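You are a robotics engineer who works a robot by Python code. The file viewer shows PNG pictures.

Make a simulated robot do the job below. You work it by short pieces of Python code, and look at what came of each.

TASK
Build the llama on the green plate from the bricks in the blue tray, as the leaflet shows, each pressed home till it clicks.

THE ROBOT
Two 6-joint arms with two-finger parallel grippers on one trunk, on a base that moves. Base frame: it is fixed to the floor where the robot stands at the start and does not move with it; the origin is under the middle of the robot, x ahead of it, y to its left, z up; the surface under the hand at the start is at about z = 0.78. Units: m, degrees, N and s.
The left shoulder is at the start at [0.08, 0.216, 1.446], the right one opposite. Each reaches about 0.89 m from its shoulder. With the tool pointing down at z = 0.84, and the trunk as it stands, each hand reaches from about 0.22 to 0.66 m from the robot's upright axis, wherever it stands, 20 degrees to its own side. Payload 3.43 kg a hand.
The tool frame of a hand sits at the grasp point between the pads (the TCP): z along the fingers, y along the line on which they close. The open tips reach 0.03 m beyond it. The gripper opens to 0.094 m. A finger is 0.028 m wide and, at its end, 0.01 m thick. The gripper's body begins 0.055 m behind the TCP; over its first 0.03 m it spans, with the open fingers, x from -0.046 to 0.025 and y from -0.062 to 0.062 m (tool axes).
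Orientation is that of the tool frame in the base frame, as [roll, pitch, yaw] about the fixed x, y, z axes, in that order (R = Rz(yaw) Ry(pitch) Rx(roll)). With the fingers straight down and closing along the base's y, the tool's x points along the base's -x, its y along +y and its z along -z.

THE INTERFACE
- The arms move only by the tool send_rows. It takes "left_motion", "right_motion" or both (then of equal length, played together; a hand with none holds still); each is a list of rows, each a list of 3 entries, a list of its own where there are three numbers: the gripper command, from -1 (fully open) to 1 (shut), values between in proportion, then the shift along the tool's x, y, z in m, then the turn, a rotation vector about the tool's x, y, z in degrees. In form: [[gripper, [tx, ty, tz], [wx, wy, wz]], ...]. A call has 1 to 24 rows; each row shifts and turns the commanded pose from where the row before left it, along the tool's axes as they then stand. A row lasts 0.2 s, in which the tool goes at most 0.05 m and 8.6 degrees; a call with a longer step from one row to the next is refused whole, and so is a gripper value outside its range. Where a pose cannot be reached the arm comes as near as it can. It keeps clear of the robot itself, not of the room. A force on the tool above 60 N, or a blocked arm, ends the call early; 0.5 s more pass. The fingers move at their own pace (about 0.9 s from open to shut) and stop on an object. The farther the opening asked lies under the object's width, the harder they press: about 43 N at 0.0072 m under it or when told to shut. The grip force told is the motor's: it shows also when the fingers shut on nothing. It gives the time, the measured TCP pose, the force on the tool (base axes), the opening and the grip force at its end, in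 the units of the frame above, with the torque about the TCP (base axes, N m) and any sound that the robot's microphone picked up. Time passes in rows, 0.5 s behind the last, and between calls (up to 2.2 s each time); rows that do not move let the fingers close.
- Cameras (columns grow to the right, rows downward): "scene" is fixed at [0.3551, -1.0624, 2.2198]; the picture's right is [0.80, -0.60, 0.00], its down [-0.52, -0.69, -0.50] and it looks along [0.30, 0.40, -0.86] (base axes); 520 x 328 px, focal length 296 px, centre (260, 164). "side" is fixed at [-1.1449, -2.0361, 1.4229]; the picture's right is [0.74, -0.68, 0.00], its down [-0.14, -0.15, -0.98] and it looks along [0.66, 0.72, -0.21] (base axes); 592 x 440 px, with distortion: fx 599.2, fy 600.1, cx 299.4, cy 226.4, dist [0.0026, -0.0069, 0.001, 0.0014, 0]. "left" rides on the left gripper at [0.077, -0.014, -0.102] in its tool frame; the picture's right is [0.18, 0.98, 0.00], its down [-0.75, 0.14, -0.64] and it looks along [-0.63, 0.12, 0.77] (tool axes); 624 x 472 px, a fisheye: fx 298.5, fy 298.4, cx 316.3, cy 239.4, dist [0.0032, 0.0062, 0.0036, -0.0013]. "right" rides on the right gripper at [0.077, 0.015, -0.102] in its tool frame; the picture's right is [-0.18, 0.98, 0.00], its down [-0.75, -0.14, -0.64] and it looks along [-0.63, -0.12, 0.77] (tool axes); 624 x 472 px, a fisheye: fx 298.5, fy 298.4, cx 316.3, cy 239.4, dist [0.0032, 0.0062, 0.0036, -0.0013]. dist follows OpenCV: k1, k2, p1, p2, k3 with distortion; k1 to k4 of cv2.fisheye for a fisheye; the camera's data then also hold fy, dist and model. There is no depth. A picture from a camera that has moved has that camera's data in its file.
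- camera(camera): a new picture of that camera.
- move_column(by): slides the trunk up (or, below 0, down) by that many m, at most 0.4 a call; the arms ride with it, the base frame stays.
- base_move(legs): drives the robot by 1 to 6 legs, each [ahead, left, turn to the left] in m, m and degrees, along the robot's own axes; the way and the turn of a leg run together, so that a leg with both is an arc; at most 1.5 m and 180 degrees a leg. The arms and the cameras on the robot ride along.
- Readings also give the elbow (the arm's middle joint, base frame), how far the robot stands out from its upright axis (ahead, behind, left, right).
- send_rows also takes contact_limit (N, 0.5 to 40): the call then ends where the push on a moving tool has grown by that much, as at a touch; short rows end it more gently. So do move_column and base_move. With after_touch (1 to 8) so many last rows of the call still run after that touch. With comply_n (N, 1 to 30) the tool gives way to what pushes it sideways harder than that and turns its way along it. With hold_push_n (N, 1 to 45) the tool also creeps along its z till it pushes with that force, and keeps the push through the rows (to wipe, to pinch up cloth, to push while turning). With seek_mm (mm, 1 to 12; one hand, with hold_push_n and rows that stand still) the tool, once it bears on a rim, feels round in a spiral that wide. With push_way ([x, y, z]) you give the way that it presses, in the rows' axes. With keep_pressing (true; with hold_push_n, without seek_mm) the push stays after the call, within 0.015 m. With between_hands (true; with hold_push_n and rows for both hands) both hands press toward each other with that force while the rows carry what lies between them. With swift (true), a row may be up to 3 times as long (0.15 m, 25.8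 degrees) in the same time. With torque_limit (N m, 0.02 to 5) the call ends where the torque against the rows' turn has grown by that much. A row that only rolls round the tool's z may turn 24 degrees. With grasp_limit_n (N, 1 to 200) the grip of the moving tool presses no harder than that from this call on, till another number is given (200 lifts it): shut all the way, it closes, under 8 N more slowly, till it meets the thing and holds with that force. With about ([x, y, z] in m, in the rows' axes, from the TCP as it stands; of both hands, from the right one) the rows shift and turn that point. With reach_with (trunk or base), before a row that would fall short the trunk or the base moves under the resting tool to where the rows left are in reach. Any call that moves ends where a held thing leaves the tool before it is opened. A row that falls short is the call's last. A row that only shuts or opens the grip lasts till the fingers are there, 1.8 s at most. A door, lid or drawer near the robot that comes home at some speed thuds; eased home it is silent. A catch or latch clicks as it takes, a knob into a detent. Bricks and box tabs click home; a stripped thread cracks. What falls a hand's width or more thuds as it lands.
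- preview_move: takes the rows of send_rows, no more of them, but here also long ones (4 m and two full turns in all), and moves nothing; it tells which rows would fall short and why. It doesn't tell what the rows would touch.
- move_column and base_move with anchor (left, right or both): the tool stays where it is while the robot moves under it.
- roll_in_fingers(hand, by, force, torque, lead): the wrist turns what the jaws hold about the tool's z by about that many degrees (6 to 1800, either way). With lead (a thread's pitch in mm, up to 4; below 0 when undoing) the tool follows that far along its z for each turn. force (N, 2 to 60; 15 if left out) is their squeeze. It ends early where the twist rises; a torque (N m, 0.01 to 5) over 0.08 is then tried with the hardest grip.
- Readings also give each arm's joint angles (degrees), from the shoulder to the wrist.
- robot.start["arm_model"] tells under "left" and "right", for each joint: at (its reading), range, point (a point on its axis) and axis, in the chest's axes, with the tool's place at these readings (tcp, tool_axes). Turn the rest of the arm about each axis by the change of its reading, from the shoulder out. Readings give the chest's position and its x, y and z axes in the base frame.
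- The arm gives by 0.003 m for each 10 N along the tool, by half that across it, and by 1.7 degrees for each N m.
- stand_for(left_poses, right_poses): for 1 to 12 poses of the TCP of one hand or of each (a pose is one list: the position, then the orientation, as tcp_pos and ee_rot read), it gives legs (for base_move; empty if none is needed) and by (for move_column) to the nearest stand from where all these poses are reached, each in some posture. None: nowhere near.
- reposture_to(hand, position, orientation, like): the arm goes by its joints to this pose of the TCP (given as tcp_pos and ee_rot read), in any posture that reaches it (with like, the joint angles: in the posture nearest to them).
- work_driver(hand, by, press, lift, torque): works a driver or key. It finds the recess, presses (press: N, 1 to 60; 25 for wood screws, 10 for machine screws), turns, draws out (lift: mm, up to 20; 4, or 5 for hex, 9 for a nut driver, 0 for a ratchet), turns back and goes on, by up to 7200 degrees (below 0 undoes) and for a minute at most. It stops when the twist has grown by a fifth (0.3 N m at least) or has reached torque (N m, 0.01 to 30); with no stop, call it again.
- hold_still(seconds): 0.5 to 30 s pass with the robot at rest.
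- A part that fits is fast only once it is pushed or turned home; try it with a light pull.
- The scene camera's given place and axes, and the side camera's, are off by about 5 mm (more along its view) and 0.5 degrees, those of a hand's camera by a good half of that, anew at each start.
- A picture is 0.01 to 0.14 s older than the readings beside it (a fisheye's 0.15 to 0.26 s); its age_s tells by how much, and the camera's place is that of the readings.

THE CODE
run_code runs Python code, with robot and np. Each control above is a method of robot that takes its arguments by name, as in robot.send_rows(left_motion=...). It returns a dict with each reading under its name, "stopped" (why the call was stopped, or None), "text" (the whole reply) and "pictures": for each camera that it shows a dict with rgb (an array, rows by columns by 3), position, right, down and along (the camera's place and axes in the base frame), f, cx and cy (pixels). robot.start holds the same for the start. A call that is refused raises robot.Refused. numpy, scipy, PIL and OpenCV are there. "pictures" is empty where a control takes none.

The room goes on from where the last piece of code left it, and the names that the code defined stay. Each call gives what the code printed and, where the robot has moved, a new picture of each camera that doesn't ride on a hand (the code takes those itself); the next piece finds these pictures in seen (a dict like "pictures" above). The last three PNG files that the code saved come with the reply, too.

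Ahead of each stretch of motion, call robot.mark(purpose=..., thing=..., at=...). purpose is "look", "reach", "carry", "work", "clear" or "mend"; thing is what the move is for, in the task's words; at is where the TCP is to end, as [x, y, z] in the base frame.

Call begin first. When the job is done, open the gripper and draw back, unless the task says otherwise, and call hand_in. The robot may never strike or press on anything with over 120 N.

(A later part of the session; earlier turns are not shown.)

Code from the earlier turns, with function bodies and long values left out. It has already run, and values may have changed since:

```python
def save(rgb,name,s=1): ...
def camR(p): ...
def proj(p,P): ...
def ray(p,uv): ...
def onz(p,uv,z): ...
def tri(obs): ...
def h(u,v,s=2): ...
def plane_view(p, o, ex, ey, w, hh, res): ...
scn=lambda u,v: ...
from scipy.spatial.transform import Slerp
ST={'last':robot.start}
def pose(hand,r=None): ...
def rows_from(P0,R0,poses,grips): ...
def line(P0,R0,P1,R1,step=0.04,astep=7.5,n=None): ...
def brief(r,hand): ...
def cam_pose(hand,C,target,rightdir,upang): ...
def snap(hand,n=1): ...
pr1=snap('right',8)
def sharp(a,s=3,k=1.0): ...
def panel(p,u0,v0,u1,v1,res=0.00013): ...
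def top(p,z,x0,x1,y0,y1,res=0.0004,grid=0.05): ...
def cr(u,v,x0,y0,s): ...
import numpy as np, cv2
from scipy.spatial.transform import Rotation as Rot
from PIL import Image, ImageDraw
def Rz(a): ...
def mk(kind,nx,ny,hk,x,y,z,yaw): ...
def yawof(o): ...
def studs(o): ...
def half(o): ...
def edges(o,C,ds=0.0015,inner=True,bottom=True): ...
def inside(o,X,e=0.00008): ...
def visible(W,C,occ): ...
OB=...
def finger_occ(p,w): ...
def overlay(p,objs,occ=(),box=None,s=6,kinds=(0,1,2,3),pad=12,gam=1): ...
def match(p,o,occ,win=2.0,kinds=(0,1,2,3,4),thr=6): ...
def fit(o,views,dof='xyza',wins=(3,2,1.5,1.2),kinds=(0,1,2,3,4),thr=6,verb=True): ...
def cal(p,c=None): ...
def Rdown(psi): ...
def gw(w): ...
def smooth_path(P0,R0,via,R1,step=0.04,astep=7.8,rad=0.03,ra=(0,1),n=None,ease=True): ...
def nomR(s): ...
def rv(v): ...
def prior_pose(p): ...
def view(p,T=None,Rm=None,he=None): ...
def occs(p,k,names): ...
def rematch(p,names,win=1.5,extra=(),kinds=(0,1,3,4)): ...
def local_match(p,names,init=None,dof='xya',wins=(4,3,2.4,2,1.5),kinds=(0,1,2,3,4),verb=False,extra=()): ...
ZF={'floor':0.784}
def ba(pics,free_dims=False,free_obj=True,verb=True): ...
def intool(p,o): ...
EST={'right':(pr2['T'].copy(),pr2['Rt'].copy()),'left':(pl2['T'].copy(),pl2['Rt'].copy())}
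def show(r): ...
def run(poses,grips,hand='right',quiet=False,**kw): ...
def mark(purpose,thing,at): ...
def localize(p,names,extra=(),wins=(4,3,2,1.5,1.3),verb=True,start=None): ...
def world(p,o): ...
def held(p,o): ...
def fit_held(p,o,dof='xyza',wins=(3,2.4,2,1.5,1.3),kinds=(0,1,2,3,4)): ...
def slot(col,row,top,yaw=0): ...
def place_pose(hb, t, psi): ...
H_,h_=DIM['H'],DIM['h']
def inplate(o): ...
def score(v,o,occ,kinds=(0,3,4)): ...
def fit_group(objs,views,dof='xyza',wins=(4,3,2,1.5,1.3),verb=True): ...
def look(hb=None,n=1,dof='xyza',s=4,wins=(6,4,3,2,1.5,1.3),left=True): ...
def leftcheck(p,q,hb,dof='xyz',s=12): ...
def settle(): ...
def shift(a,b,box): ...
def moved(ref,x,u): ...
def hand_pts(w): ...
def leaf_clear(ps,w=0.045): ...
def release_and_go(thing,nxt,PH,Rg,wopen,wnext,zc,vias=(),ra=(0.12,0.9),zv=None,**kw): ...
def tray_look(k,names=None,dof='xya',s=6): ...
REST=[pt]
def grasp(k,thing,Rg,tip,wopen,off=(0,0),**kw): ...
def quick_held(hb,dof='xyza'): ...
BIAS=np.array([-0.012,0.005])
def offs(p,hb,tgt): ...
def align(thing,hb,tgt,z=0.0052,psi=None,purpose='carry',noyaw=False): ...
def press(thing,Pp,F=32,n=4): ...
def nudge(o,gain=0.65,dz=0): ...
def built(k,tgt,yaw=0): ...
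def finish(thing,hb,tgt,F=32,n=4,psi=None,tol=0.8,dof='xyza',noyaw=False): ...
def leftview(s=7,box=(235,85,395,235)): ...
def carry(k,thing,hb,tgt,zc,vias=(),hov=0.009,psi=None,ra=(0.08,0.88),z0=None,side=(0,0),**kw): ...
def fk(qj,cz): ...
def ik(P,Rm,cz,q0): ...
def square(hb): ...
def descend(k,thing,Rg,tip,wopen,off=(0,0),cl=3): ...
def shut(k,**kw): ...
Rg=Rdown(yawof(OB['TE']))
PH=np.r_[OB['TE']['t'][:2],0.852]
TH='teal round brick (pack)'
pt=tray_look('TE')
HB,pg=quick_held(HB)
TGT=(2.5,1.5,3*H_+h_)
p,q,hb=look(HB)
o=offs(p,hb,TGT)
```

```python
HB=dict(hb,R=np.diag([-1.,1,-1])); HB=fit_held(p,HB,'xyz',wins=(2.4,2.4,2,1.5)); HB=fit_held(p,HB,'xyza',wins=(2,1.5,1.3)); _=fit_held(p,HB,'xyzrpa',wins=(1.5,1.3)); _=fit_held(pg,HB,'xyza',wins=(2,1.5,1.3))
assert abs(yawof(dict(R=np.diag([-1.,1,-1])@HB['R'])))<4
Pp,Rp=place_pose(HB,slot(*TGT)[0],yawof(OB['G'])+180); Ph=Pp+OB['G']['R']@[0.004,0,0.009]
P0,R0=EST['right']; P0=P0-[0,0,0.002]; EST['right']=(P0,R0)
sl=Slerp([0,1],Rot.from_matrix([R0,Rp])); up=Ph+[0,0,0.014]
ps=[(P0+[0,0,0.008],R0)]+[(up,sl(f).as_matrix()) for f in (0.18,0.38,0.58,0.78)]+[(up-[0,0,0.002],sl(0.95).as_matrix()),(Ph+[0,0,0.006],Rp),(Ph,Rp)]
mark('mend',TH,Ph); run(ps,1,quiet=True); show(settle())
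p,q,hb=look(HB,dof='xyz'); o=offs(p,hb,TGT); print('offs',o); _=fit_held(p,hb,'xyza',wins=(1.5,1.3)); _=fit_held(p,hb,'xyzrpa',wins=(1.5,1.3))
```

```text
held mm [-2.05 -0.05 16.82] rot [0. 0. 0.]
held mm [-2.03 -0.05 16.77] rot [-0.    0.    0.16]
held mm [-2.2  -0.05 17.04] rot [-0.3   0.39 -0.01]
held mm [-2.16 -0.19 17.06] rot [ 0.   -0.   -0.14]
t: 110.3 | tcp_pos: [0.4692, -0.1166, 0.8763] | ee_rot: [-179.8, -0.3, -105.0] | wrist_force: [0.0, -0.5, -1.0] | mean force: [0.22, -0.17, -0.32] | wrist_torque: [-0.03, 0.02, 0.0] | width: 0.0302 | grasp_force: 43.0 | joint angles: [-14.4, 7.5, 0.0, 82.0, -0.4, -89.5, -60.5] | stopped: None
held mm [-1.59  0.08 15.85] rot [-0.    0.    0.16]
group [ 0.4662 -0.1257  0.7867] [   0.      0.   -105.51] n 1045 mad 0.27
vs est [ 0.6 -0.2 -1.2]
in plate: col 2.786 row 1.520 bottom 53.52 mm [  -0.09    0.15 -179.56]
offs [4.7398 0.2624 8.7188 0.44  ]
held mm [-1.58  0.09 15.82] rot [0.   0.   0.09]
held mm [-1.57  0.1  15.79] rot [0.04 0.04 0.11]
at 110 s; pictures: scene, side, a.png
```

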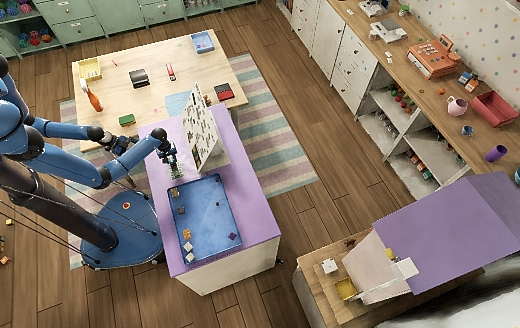

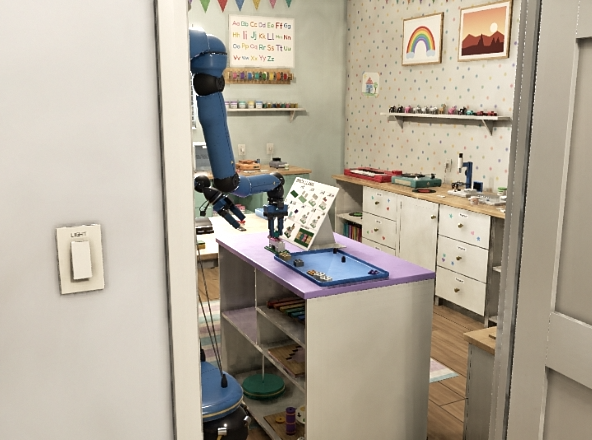

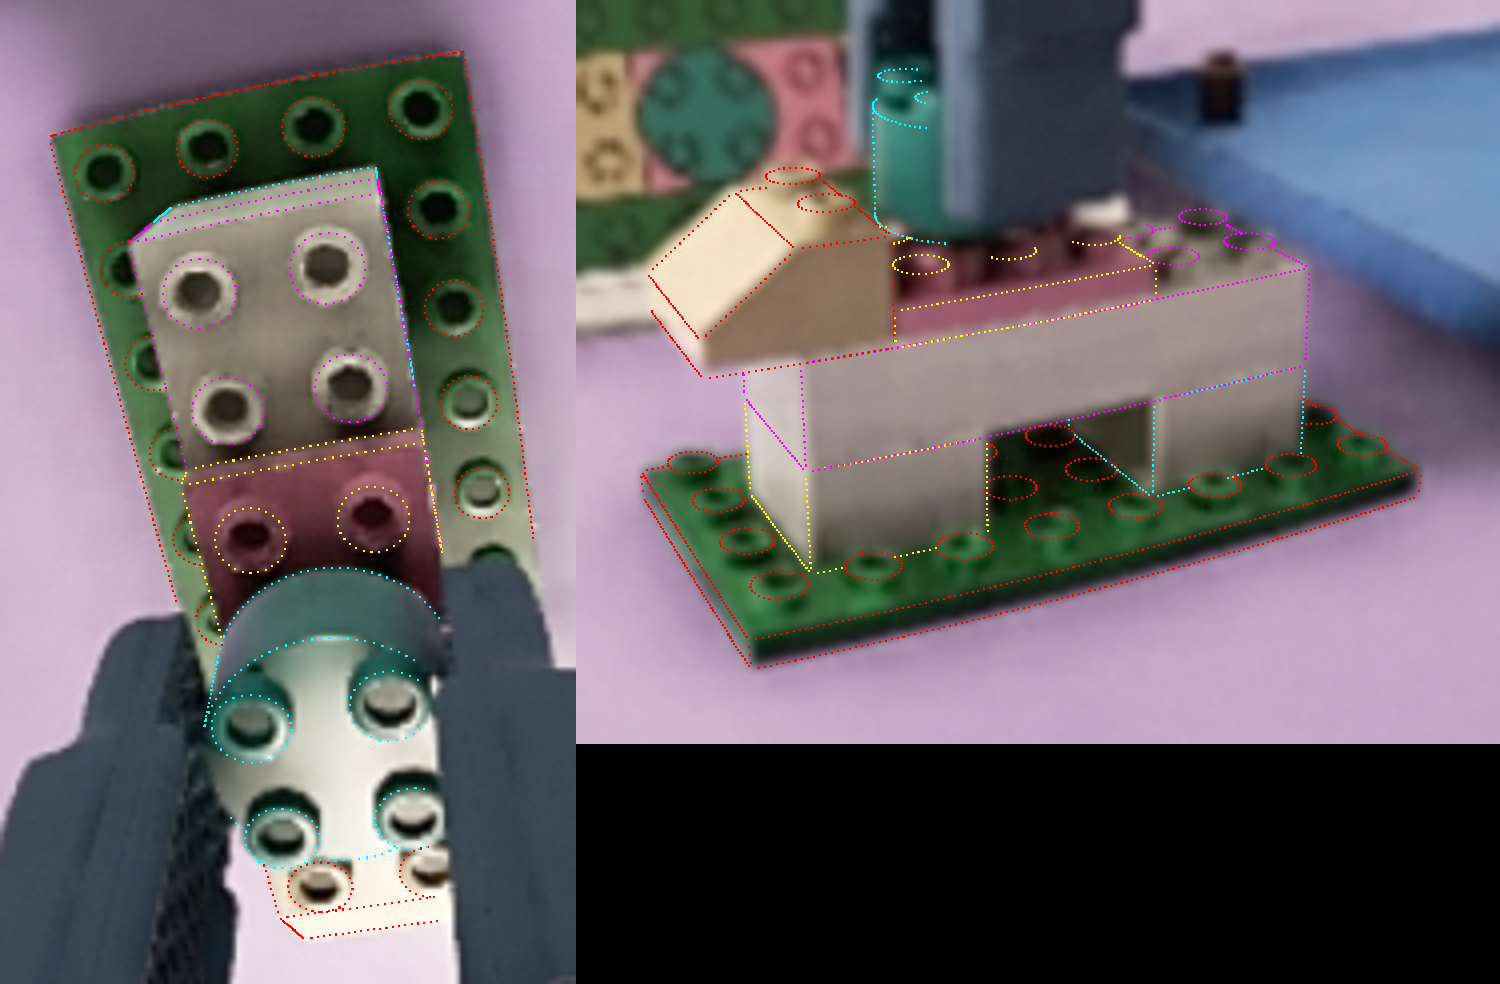

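```python
HB=hb; p,q,hb,Pp,o=finish(TH,HB,TGT,F=30,n=4,dof='xyz')
```

```text
F [-0.02, -0.03, 0.32]
held mm [-1.62  0.14 15.71] rot [-0.    0.    0.16]
group [ 0.4662 -0.1261  0.7863] [   0.     0.  -105.5] n 984 mad 0.3
vs est [ 0.3 -0.  -0.5]
in plate: col 2.466 row 1.515 bottom 50.08 mm [  -0.06    0.14 -179.96]
offs [-0.3782  0.1748  5.2766  0.04  ]
t: 112.9 | tcp_pos: [0.4712, -0.1129, 0.8665] | ee_rot: [-180.0, -0.4, -105.6] | wrist_force: [-4.5, -1.3, 29.2] | mean force: [-2.1, -0.99, 15.5] | wrist_torque: [-0.08, 0.44, 0.0] | width: 0.0302 | grasp_force: 42.3 | joint angles: [-14.8, 8.7, 0.0, 78.5, -0.3, -87.5, -59.5] | heard: click | stopped: None
t: 113.9 | tcp_pos: [0.4714, -0.1128, 0.8666] | ee_rot: [179.9, -0.4, -105.6] | wrist_force: [0.5, 1.1, 0.8] | mean force: [-1.66, -0.05, 7.09] | wrist_torque: [-0.02, 0.07, -0.02] | width: 0.0302 | grasp_force: 43.3 | joint angles: [-15.0, 8.2, 0.0, 79.5, -0.3, -87.8, -59.4] | stopped: None
click True
held mm [-1.28  0.09 15.27] rot [-0.    0.    0.16]
group [ 0.4669 -0.127   0.7875] [   0.      0.   -105.77] n 987 mad 0.29
vs est [-0.2  0.1 -2.1]
in plate: col 2.495 row 1.509 bottom 44.83 mm [   0.08    0.37 -179.68]
offs [0.0795 0.0854 0.034  0.32  ]
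at 114 s; pictures: scene, side, a.png
```

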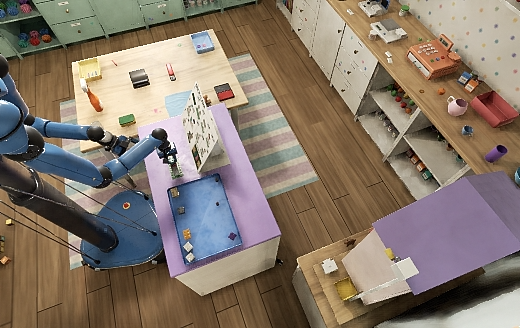

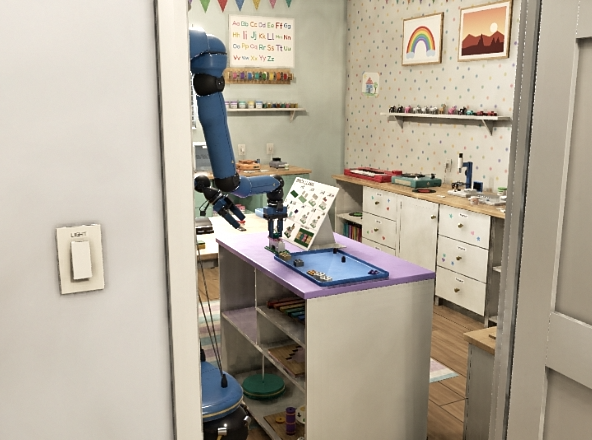

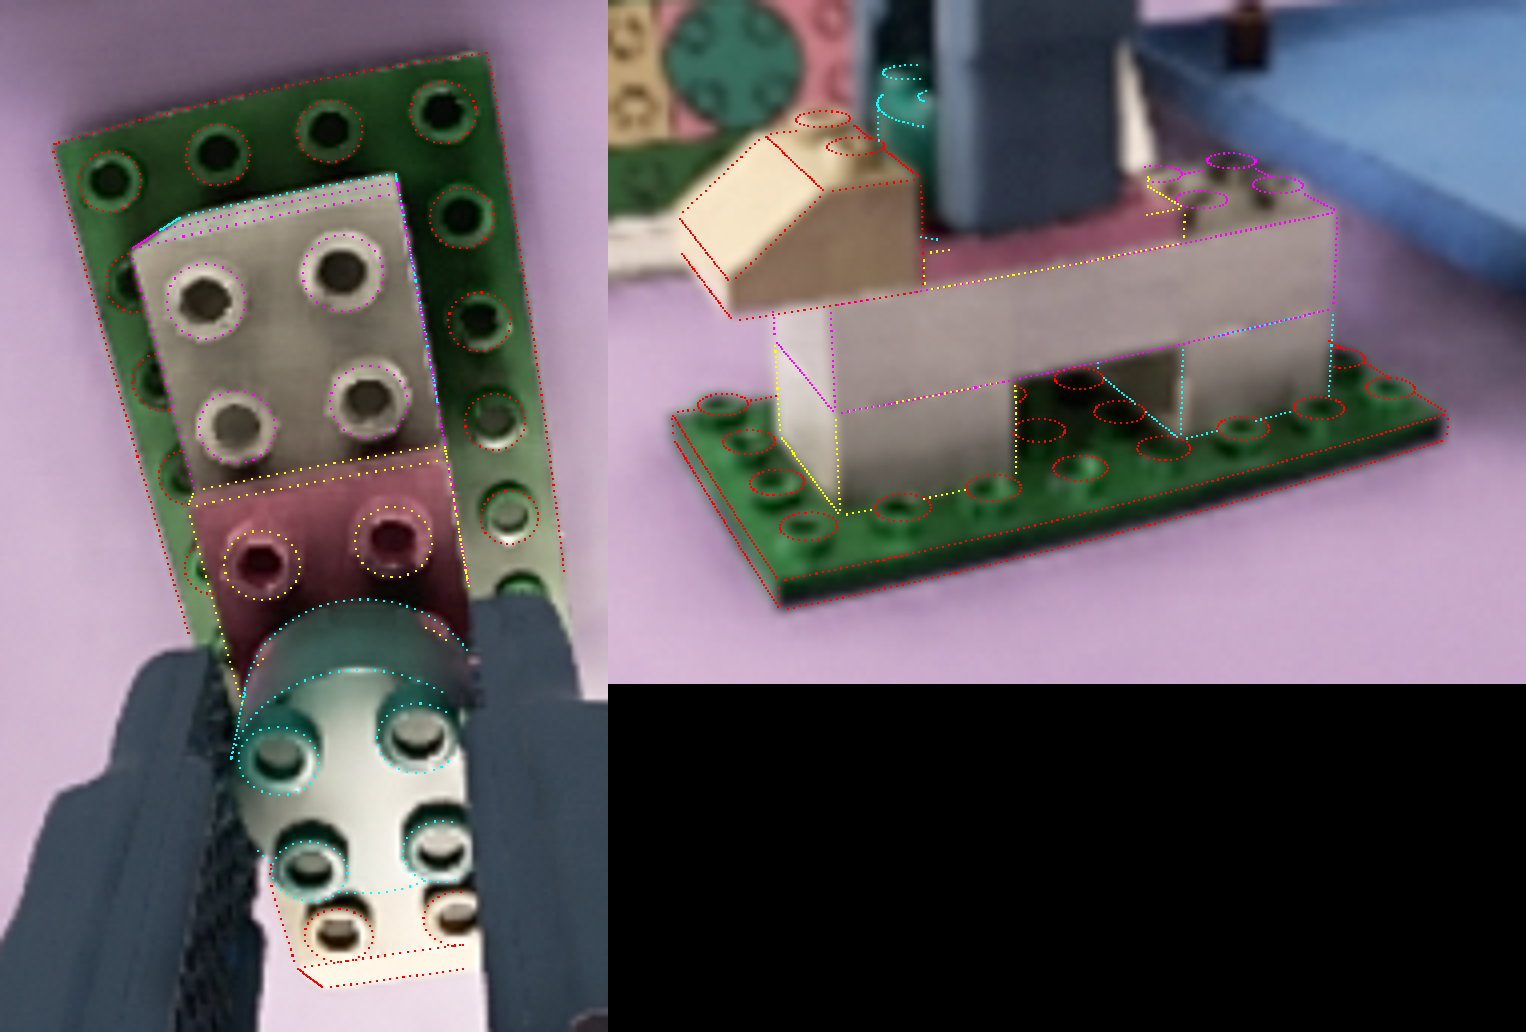

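```python
built('TE',TGT)
for k in ('W1','W2','OR','PU'):
    if OB[k]['hk']=='h': OB[k]['t'][2]=ZF['floor']+h_-0.0003
    print(k,end=' '); OB[k]=fit(OB[k],[(view(REST[1]),occs(REST[1],k,[])),(view(pr1),[])],'xya',wins=(2,1.5,1.3))
def cornermap(p,z,fing=(),x0=0.24,x1=0.35,y0=-0.65,y1=-0.50,res=0.00012,keys=('W1','W2','OR')):
    im=Image.fromarray(top(view(p),z,x0,x1,y0,y1,res,0.01)); d=ImageDraw.Draw(im); px=lambda P:[((y1-a[1])/res,(x1-a[0])/res) for a in P]
    for k in keys:
        o=OB[k]; a,b,H=half(o); d.polygon(px(np.array([[a,b,0],[-a,b,0],[-a,-b,0],[a,-b,0]])@o['R'].T+o['t']),outline=(255,0,0))
    for (P,Rm,w,col) in fing:
        for s in (1,-1):
            g=w/2+0.001; d.polygon(px(np.array([[.014,s*g,0],[-.014,s*g,0],[-.014,s*(g+.01),0],[.014,s*(g+.01),0]])@Rm.T+P),outline=col)
    return np.array(im)
fg=[(OB[k]['t'],Rdown(yawof(OB[k])+a),0.035,c) for k in ('W1','W2') for a,c in ((0,(0,255,0)),(90,(255,255,0)))]
save(cornermap(pr1,0.797,fg),'a.png'); save(cornermap(REST[1],0.797,fg),'b.png')
# finger profile in its near side plane
v0=view(REST[1],np.zeros(3),np.eye(3)); a=plane_view(v0,[0.014,-0.05,-0.03],[0,1,0],[0,0,1],0.1,0.07,0.00008)
im=Image.fromarray(np.clip(255*(a/255.)**0.6,0,255).astype(np.uint8)); d=ImageDraw.Draw(im)
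for y in (-0.0317,-0.0217,0.0217,0.0317):
    for z in (-0.02,-0.01,0,0.01,0.02,0.03): u_,v_=(y+0.05)/8e-5,(z+0.03)/8e-5; d.line([u_-5,v_,u_+5,v_],fill=(255,255,0)); d.line([u_,v_-5,u_,v_+5],fill=(255,255,0))
im.save('c.png')
```

```text
W1 t [ 0.3032 -0.5557  0.8022] rpy [0.   0.   9.98] n 472 mad 0.2
W2 t [ 0.2865 -0.6062  0.8022] rpy [0.  0.  6.7] n 408 mad 0.2
OR t [ 0.3291 -0.4961  0.7894] rpy [   0.      0.   -106.18] n 475 mad 0.22
PU t [ 0.502  -0.6386  0.7894] rpy [ 0.    0.   22.79] n 415 mad 0.21
at 114 s; pictures: a.png, b.png, c.png
```

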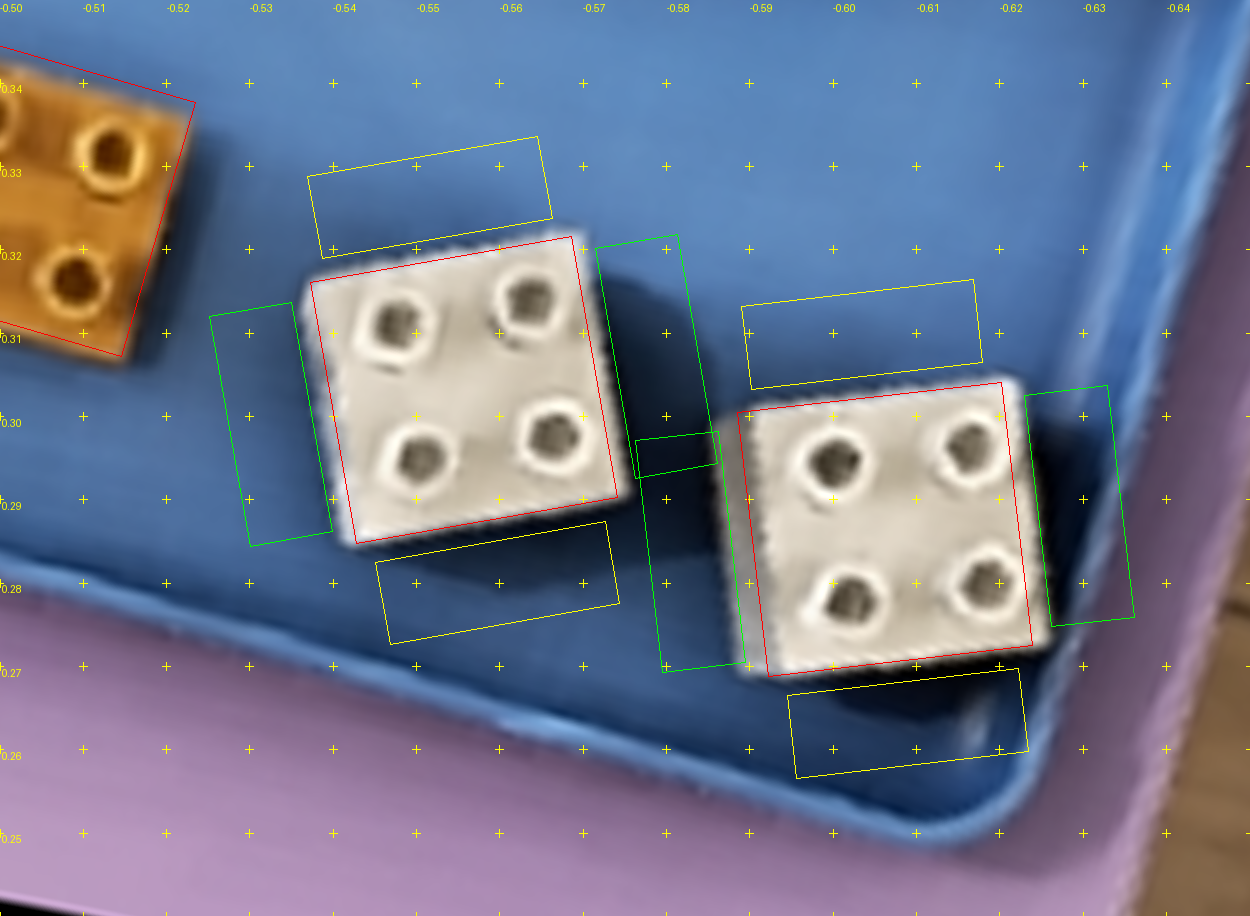

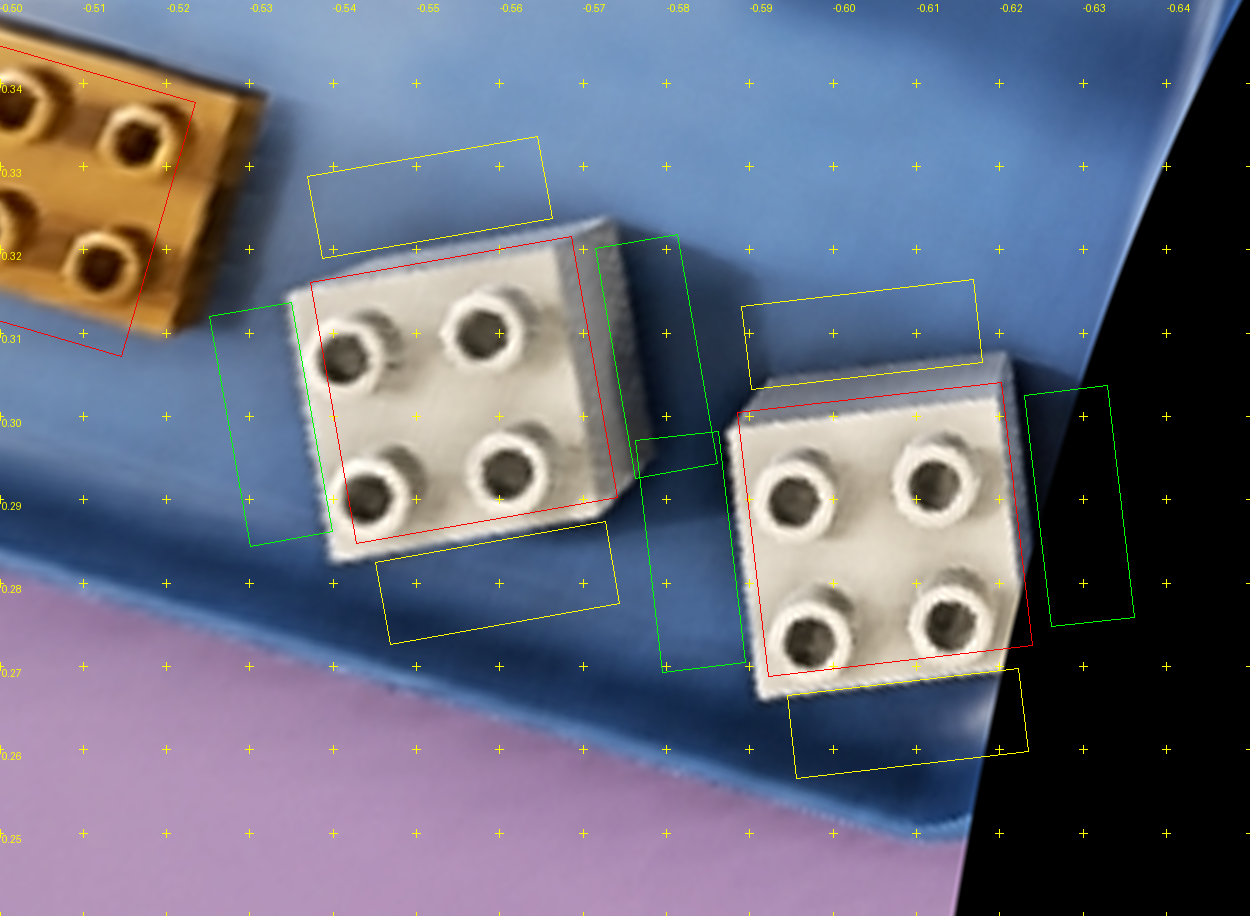

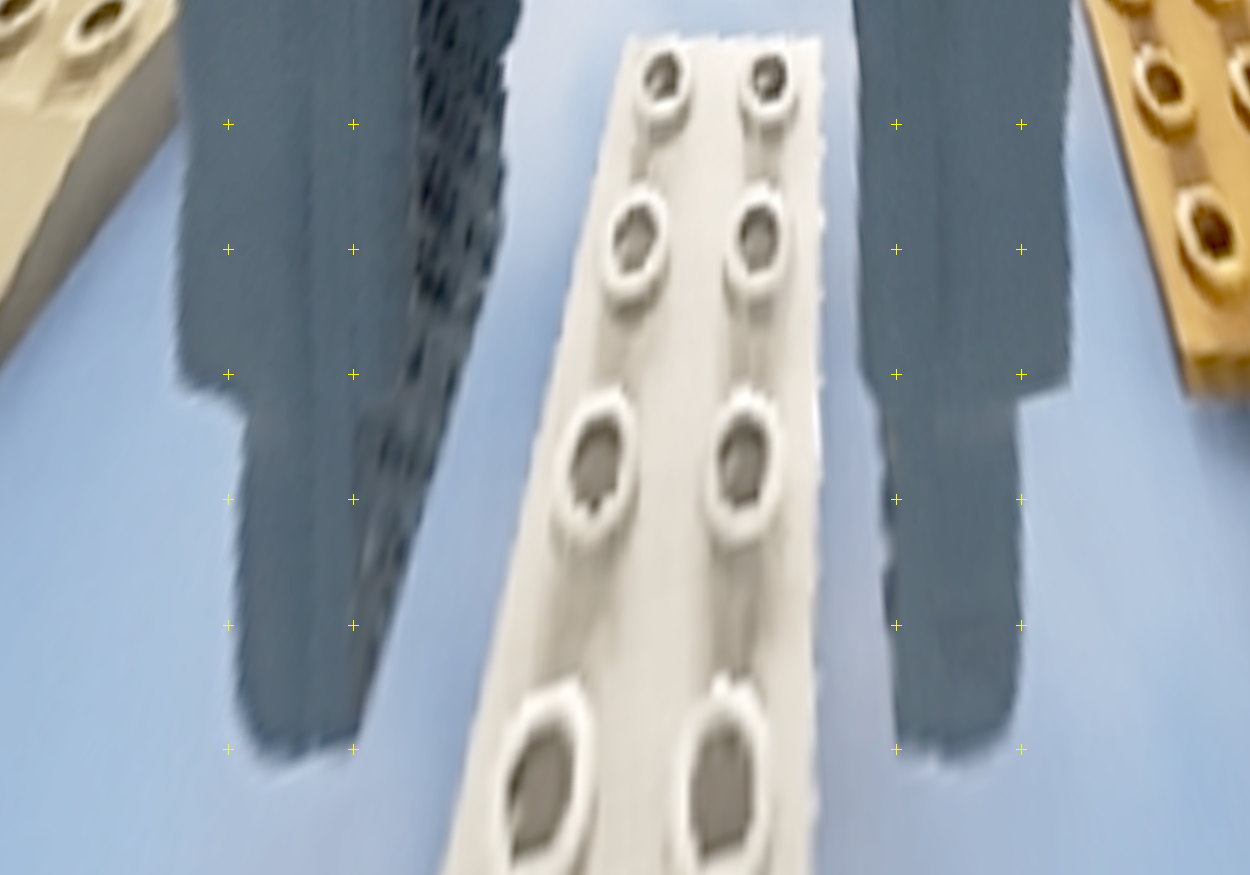

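```python
Rg=Rdown(yawof(OB['W1'])); PH=np.r_[OB['W1']['t'][:2],0.843]-Rg@[0.003,0,0]
release_and_go(TH,'white 2x2 brick (lower neck)',PH,Rg,0.041,0.035,0.905,ra=(0.07,0.92),zv=0.875)
TH='white 2x2 brick (lower neck)'
pt=tray_look('W1'); REST.append(pt); q=leftview()
```

```text
rows 16 leaflet clearance 0.089
t: 118.8 | tcp_pos: [0.3052, -0.5549, 0.8432] | ee_rot: [179.8, 0.1, -170.0] | wrist_force: [0.3, -0.3, 0.3] | mean force: [0.09, 0.35, 0.25] | wrist_torque: [-0.02, 0.02, 0.02] | width: 0.035 | grasp_force: 0.1 | joint angles: [56.5, 9.5, 0.0, 73.4, 0.1, -83.0, -66.5] | stopped: None
['W1', 'W2', 'OR', 'GY']
loc right [ 0.3047 -0.5554  0.8411] [ 179.82    0.1  -170.03] vs read [-0.7 -0.6 -1.8] [ 0.03  0.03 -0.03] vs est [-1.5 -0.3 -1.9] n 717 mad 0.24
t [ 0.3031 -0.5556  0.8022] rpy [0.   0.   9.99] n 239 mad 0.21
moved mm [-0.1  0.1  0. ] in tool [ 1.6 -0.  38.9]
at 119 s; pictures: scene, side, a.png, l.png
```

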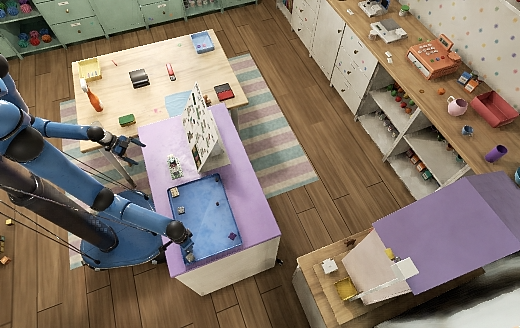

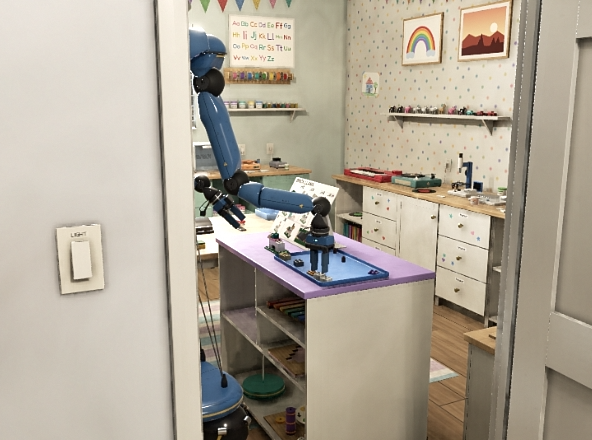

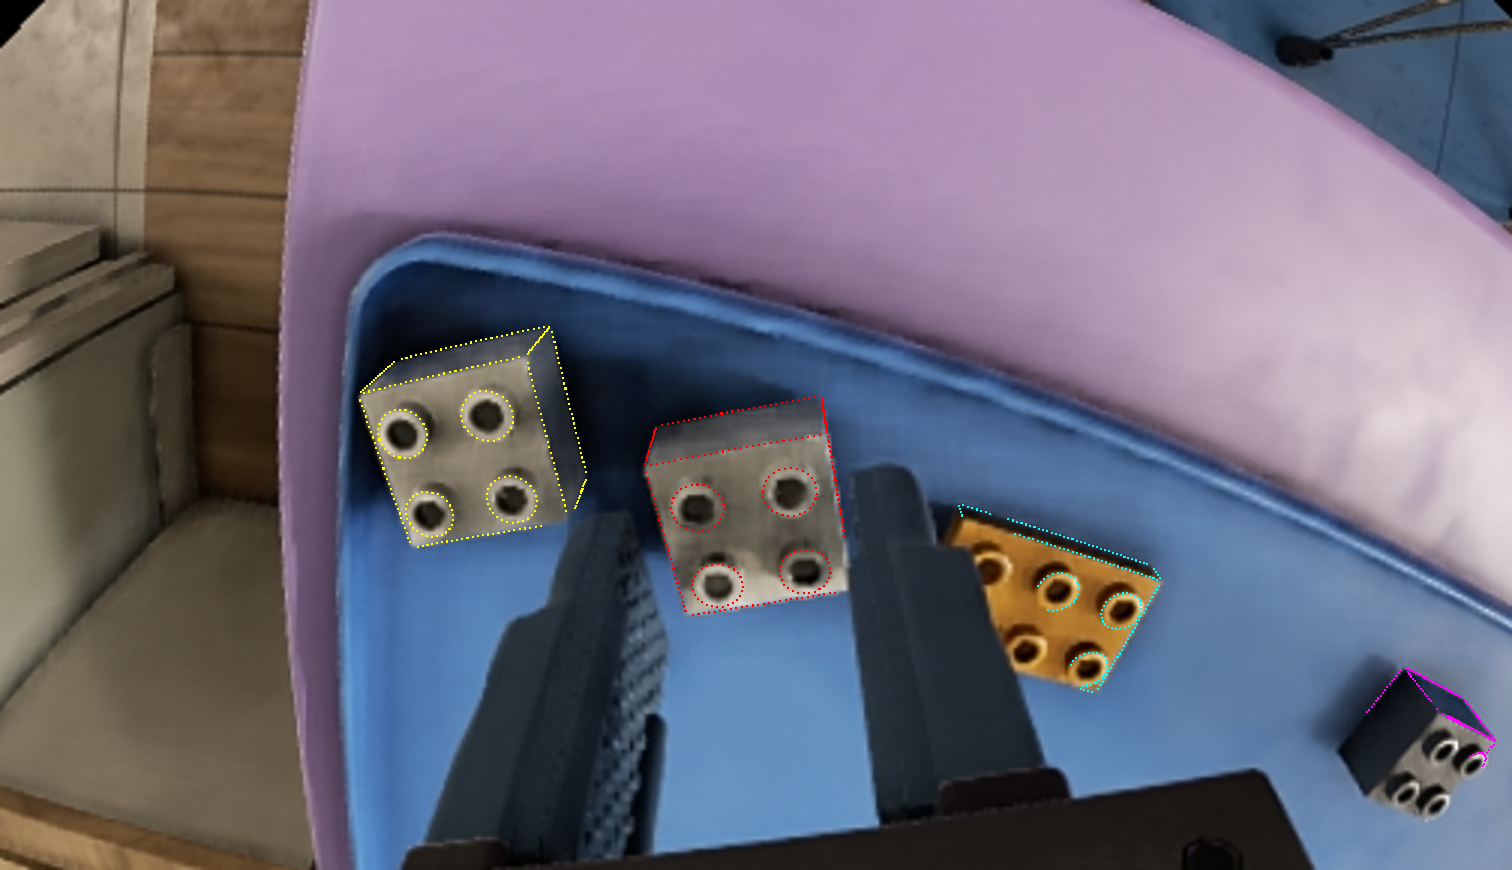

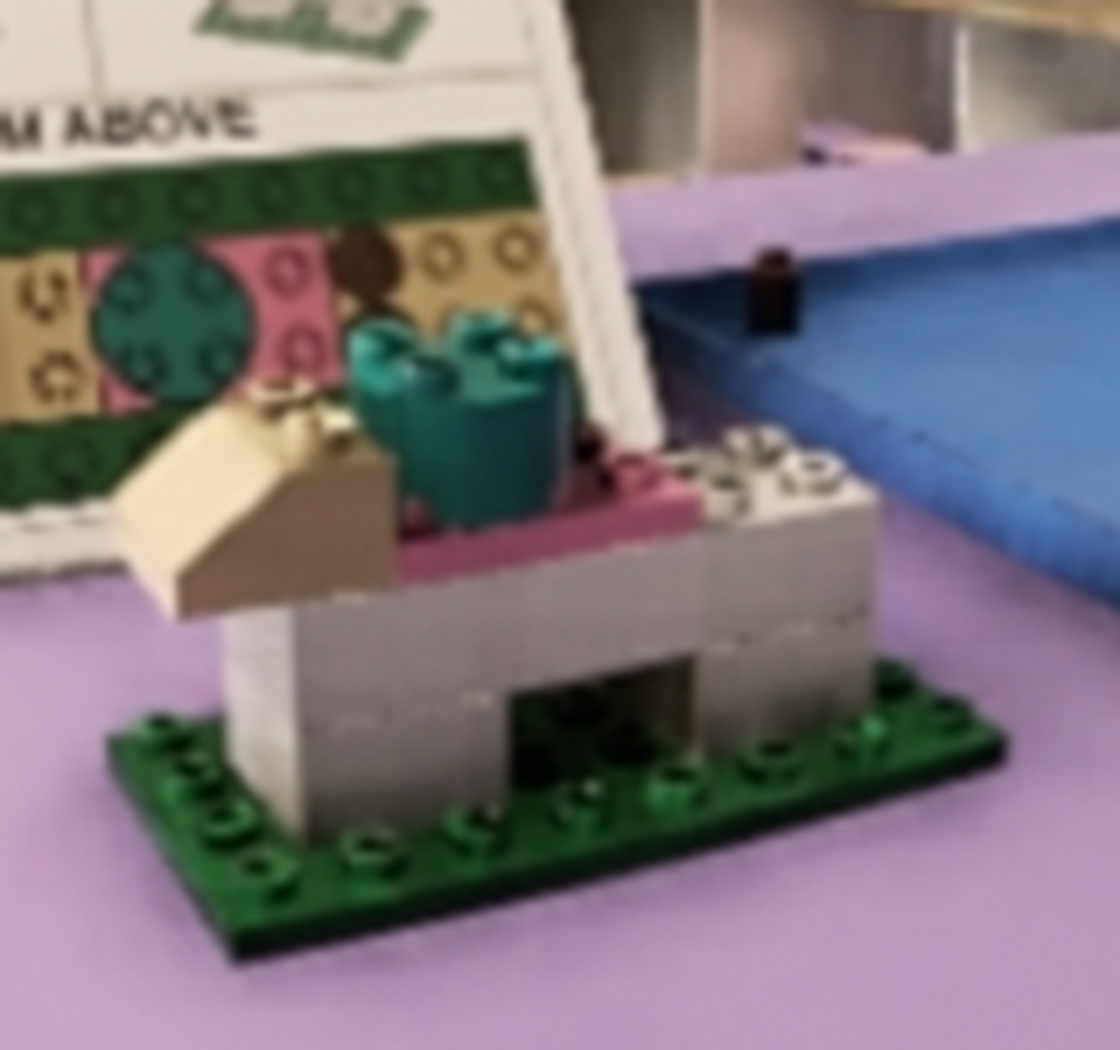

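```python
r=descend('W1',TH,Rdown(yawof(OB['W1'])),0.009,0.035,off=(0.0015,0),cl=4)
assert not r['stopped']
HB=shut('W1'); assert 0.028<ST['last']['right_width']<0.033
HB,pg=quick_held(square(HB),'xyz'); TGT=(5.5,1.5,3*H_)
assert np.linalg.norm(HB['t']-[0.0015,0,0.0196])<0.003
carry('W1',TH,HB,TGT,0.893,side=(0.003,0),z0=0.872,ra=(0.08,0.88))
p,q,hb=look(HB,dof='xyz'); o=offs(p,hb,TGT); print('offs',o)
```

```text
t: 120.1 | tcp_pos: [0.3051, -0.5555, 0.8225] | ee_rot: [179.8, 0.0, -170.0] | wrist_force: [0.5, 0.0, -0.5] | wrist_torque: [0.01, 0.02, 0.0] | width: 0.035 | grasp_force: 0.1 | joint angles: [56.6, 10.6, 0.0, 68.5, 0.1, -79.3, -66.6] | stopped: None
t: 120.8 | tcp_pos: [0.304, -0.5545, 0.8249] | ee_rot: [179.8, 0.0, -170.0] | wrist_force: [-0.5, -0.2, 0.5] | mean force: [0.12, -0.26, 0.12] | wrist_torque: [0.0, 0.0, 0.02] | width: 0.0302 | grasp_force: 43.0 | joint angles: [56.6, 10.6, 0.0, 68.7, 0.1, -79.4, -66.6] | stopped: None
held mm [ 1.31  0.02 21.24] rot [0. 0. 0.]
rows 14 leaflet clearance 0.089
t: 124.5 | tcp_pos: [0.4566, -0.1602, 0.8749] | ee_rot: [179.9, 0.1, -105.7] | wrist_force: [-0.5, 0.1, 0.6] | mean force: [0.18, 0.19, -0.03] | wrist_torque: [0.01, 0.01, 0.01] | width: 0.0302 | grasp_force: 43.5 | joint angles: [-8.4, 4.2, 0.0, 85.9, 0.1, -90.2, -65.9] | stopped: None
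held mm [ 1.19  0.07 21.29] rot [-0.  0.  0.]
group [ 0.4656 -0.1274  0.7859] [   0.      0.   -105.54] n 562 mad 0.26
vs est [-0.4 -0.1  0.1]
in plate: col 5.648 row 1.534 bottom 47.40 mm [  0.06  -0.03 179.8 ]
offs [ 2.5307  0.4832  8.9999 -0.2   ]
at 125 s; pictures: scene, side, a.png
```

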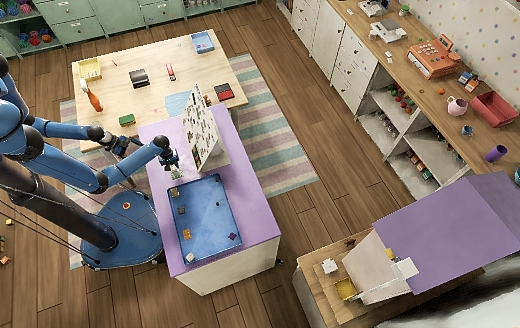

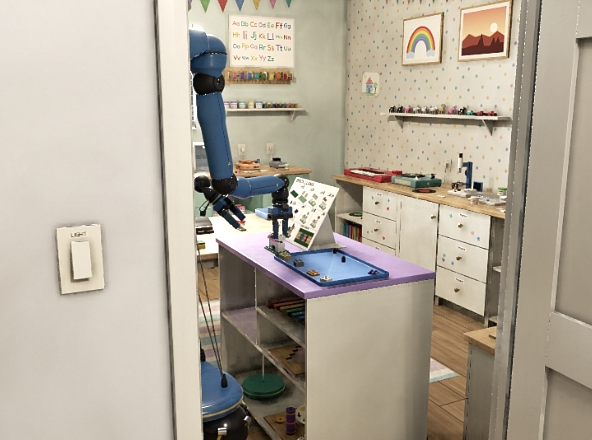

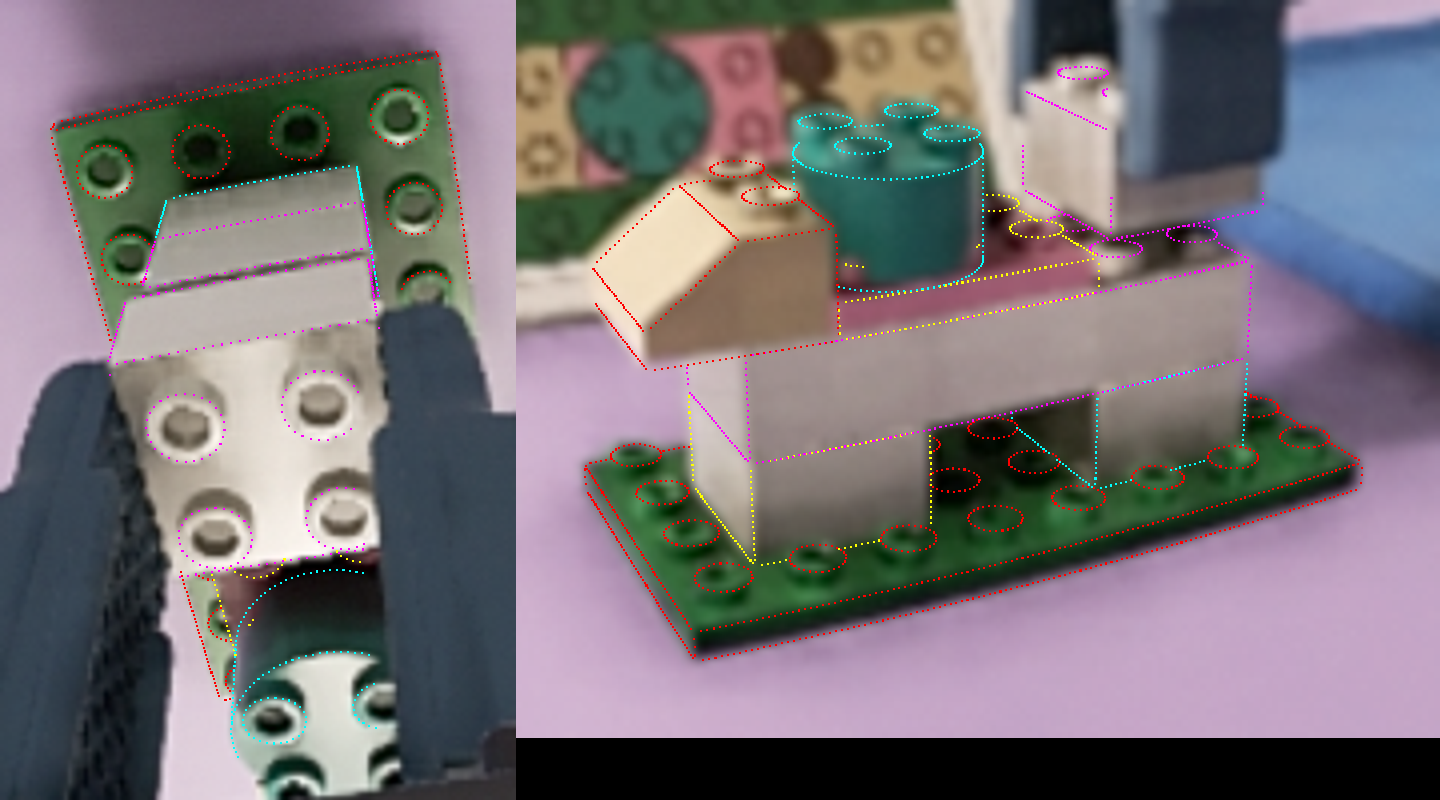

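```python
def align(thing,hb,tgt,z=0.0052,psi=None,purpose='carry',noyaw=False):
    psi=yawof(OB['G'])+180 if psi is None else psi; t=slot(tgt[0]+BIAS[0],tgt[1]+BIAS[1],tgt[2])[0]
    Pp,Rp=place_pose(hb,t,psi)
    if noyaw: Rp=EST['right'][1]; Pp=t-Rp@hb['t']
    ps=[(Pp+OB['G']['R']@np.array(v),Rp) for v in VIA]+[(Pp+[0,0,z],Rp)]
    mark(purpose,thing,Pp+[0,0,z]); run(ps,1,quiet=True); r=settle(); print('F',r.get('right_mean force',r['right_wrist_force'])); return Pp
VIA=[[0.0016,0,0.0055]]
HB=hb; p,q,hb,Pp,o=finish(TH,HB,TGT,F=32,n=4,dof='xyz'); VIA=[]
```

```text
F [-0.15, -0.01, 0.28]
held mm [ 1.35  0.11 21.02] rot [-0.  0.  0.]
group [ 0.4656 -0.127   0.7863] [   0.      0.   -105.42] n 562 mad 0.28
vs est [ 0.2 -0.4 -0.5]
in plate: col 5.538 row 1.524 bottom 43.75 mm [  0.06  -0.05 179.8 ]
offs [ 0.7735  0.3131  5.3509 -0.2   ]
NOT PRESSED
at 126 s; pictures: scene, side, a.png
```

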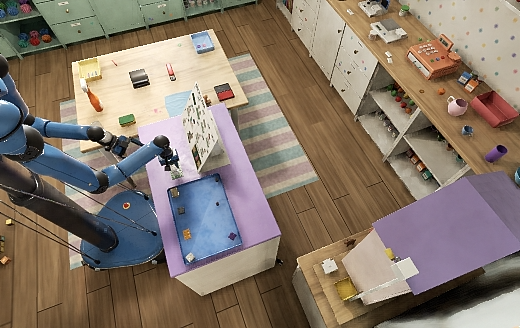

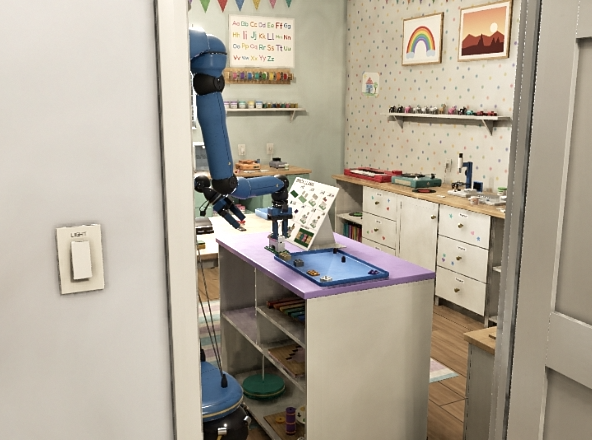

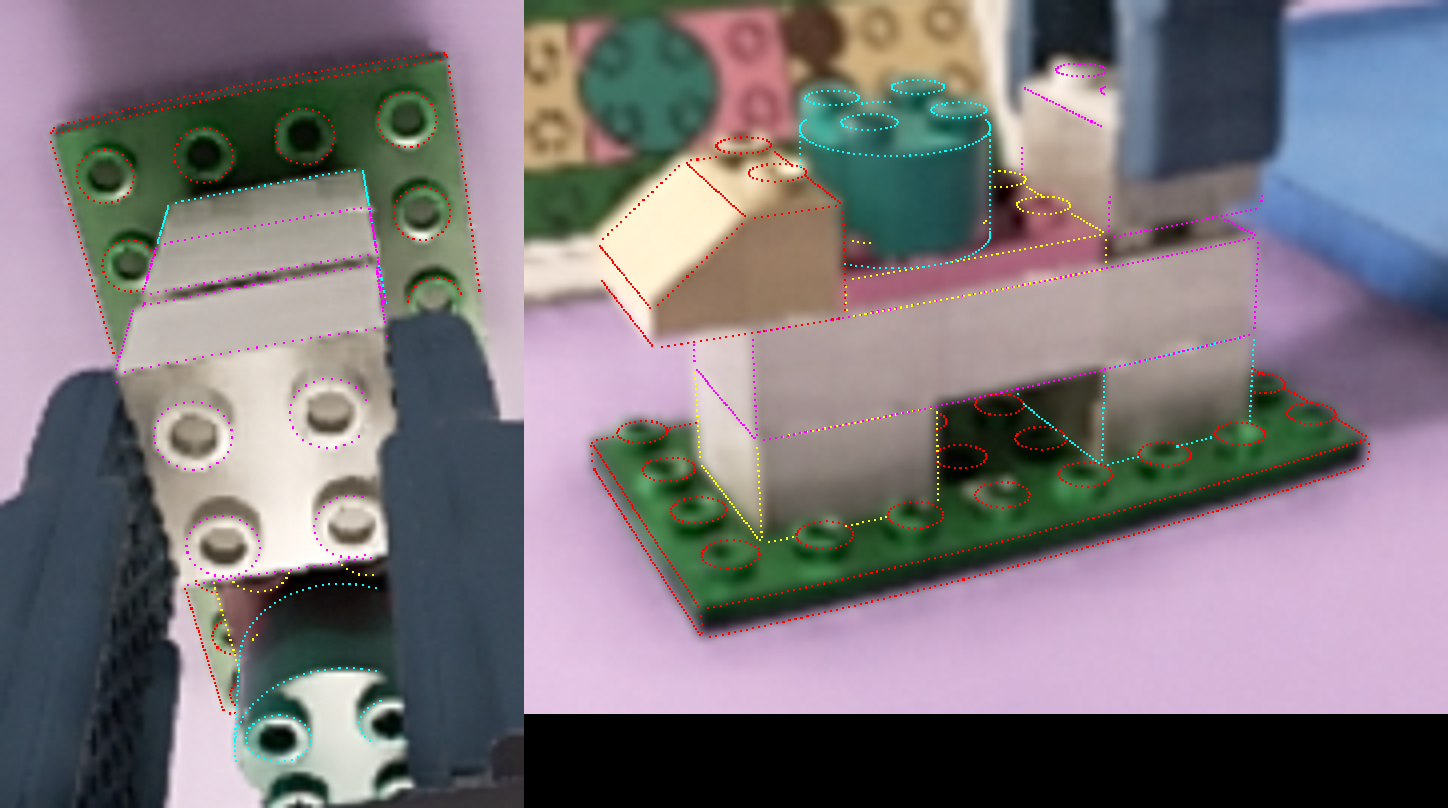

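```python
mark('work',TH,Pp); nudge(o,0.8)
print('click',press(TH,Pp,32,4)); p,q,hb=look(HB,dof='xyz'); print('offs',offs(p,hb,TGT))
```

```text
t: 127.1 | tcp_pos: [0.4575, -0.1568, 0.8653] | ee_rot: [179.9, 0.1, -105.7] | wrist_force: [-5.5, -4.3, 31.6] | mean force: [-2.93, -1.72, 16.07] | wrist_torque: [0.01, 0.34, 0.04] | width: 0.0302 | grasp_force: 43.0 | joint angles: [-8.8, 5.2, 0.0, 82.7, 0.1, -88.1, -65.5] | heard: click | stopped: None
t: 128.1 | tcp_pos: [0.4588, -0.156, 0.865] | ee_rot: [179.9, 0.1, -105.7] | wrist_force: [0.2, 0.9, -0.6] | mean force: [-1.41, -1.03, 7.49] | wrist_torque: [-0.04, 0.0, 0.02] | width: 0.0302 | grasp_force: 42.9 | joint angles: [-8.8, 4.7, 0.0, 83.7, 0.1, -88.5, -65.4] | stopped: None
click True
held mm [ 1.15  0.08 21.31] rot [-0.  0.  0.]
group [ 0.4666 -0.1268  0.7867] [   0.      0.   -105.69] n 525 mad 0.23
vs est [-0.1 -0.2 -1.4]
in plate: col 5.469 row 1.508 bottom 37.92 mm [  0.12  -0.07 179.98]
offs [-0.3291  0.0681 -0.4775 -0.02  ]
at 128 s; pictures: scene, side, a.png
```

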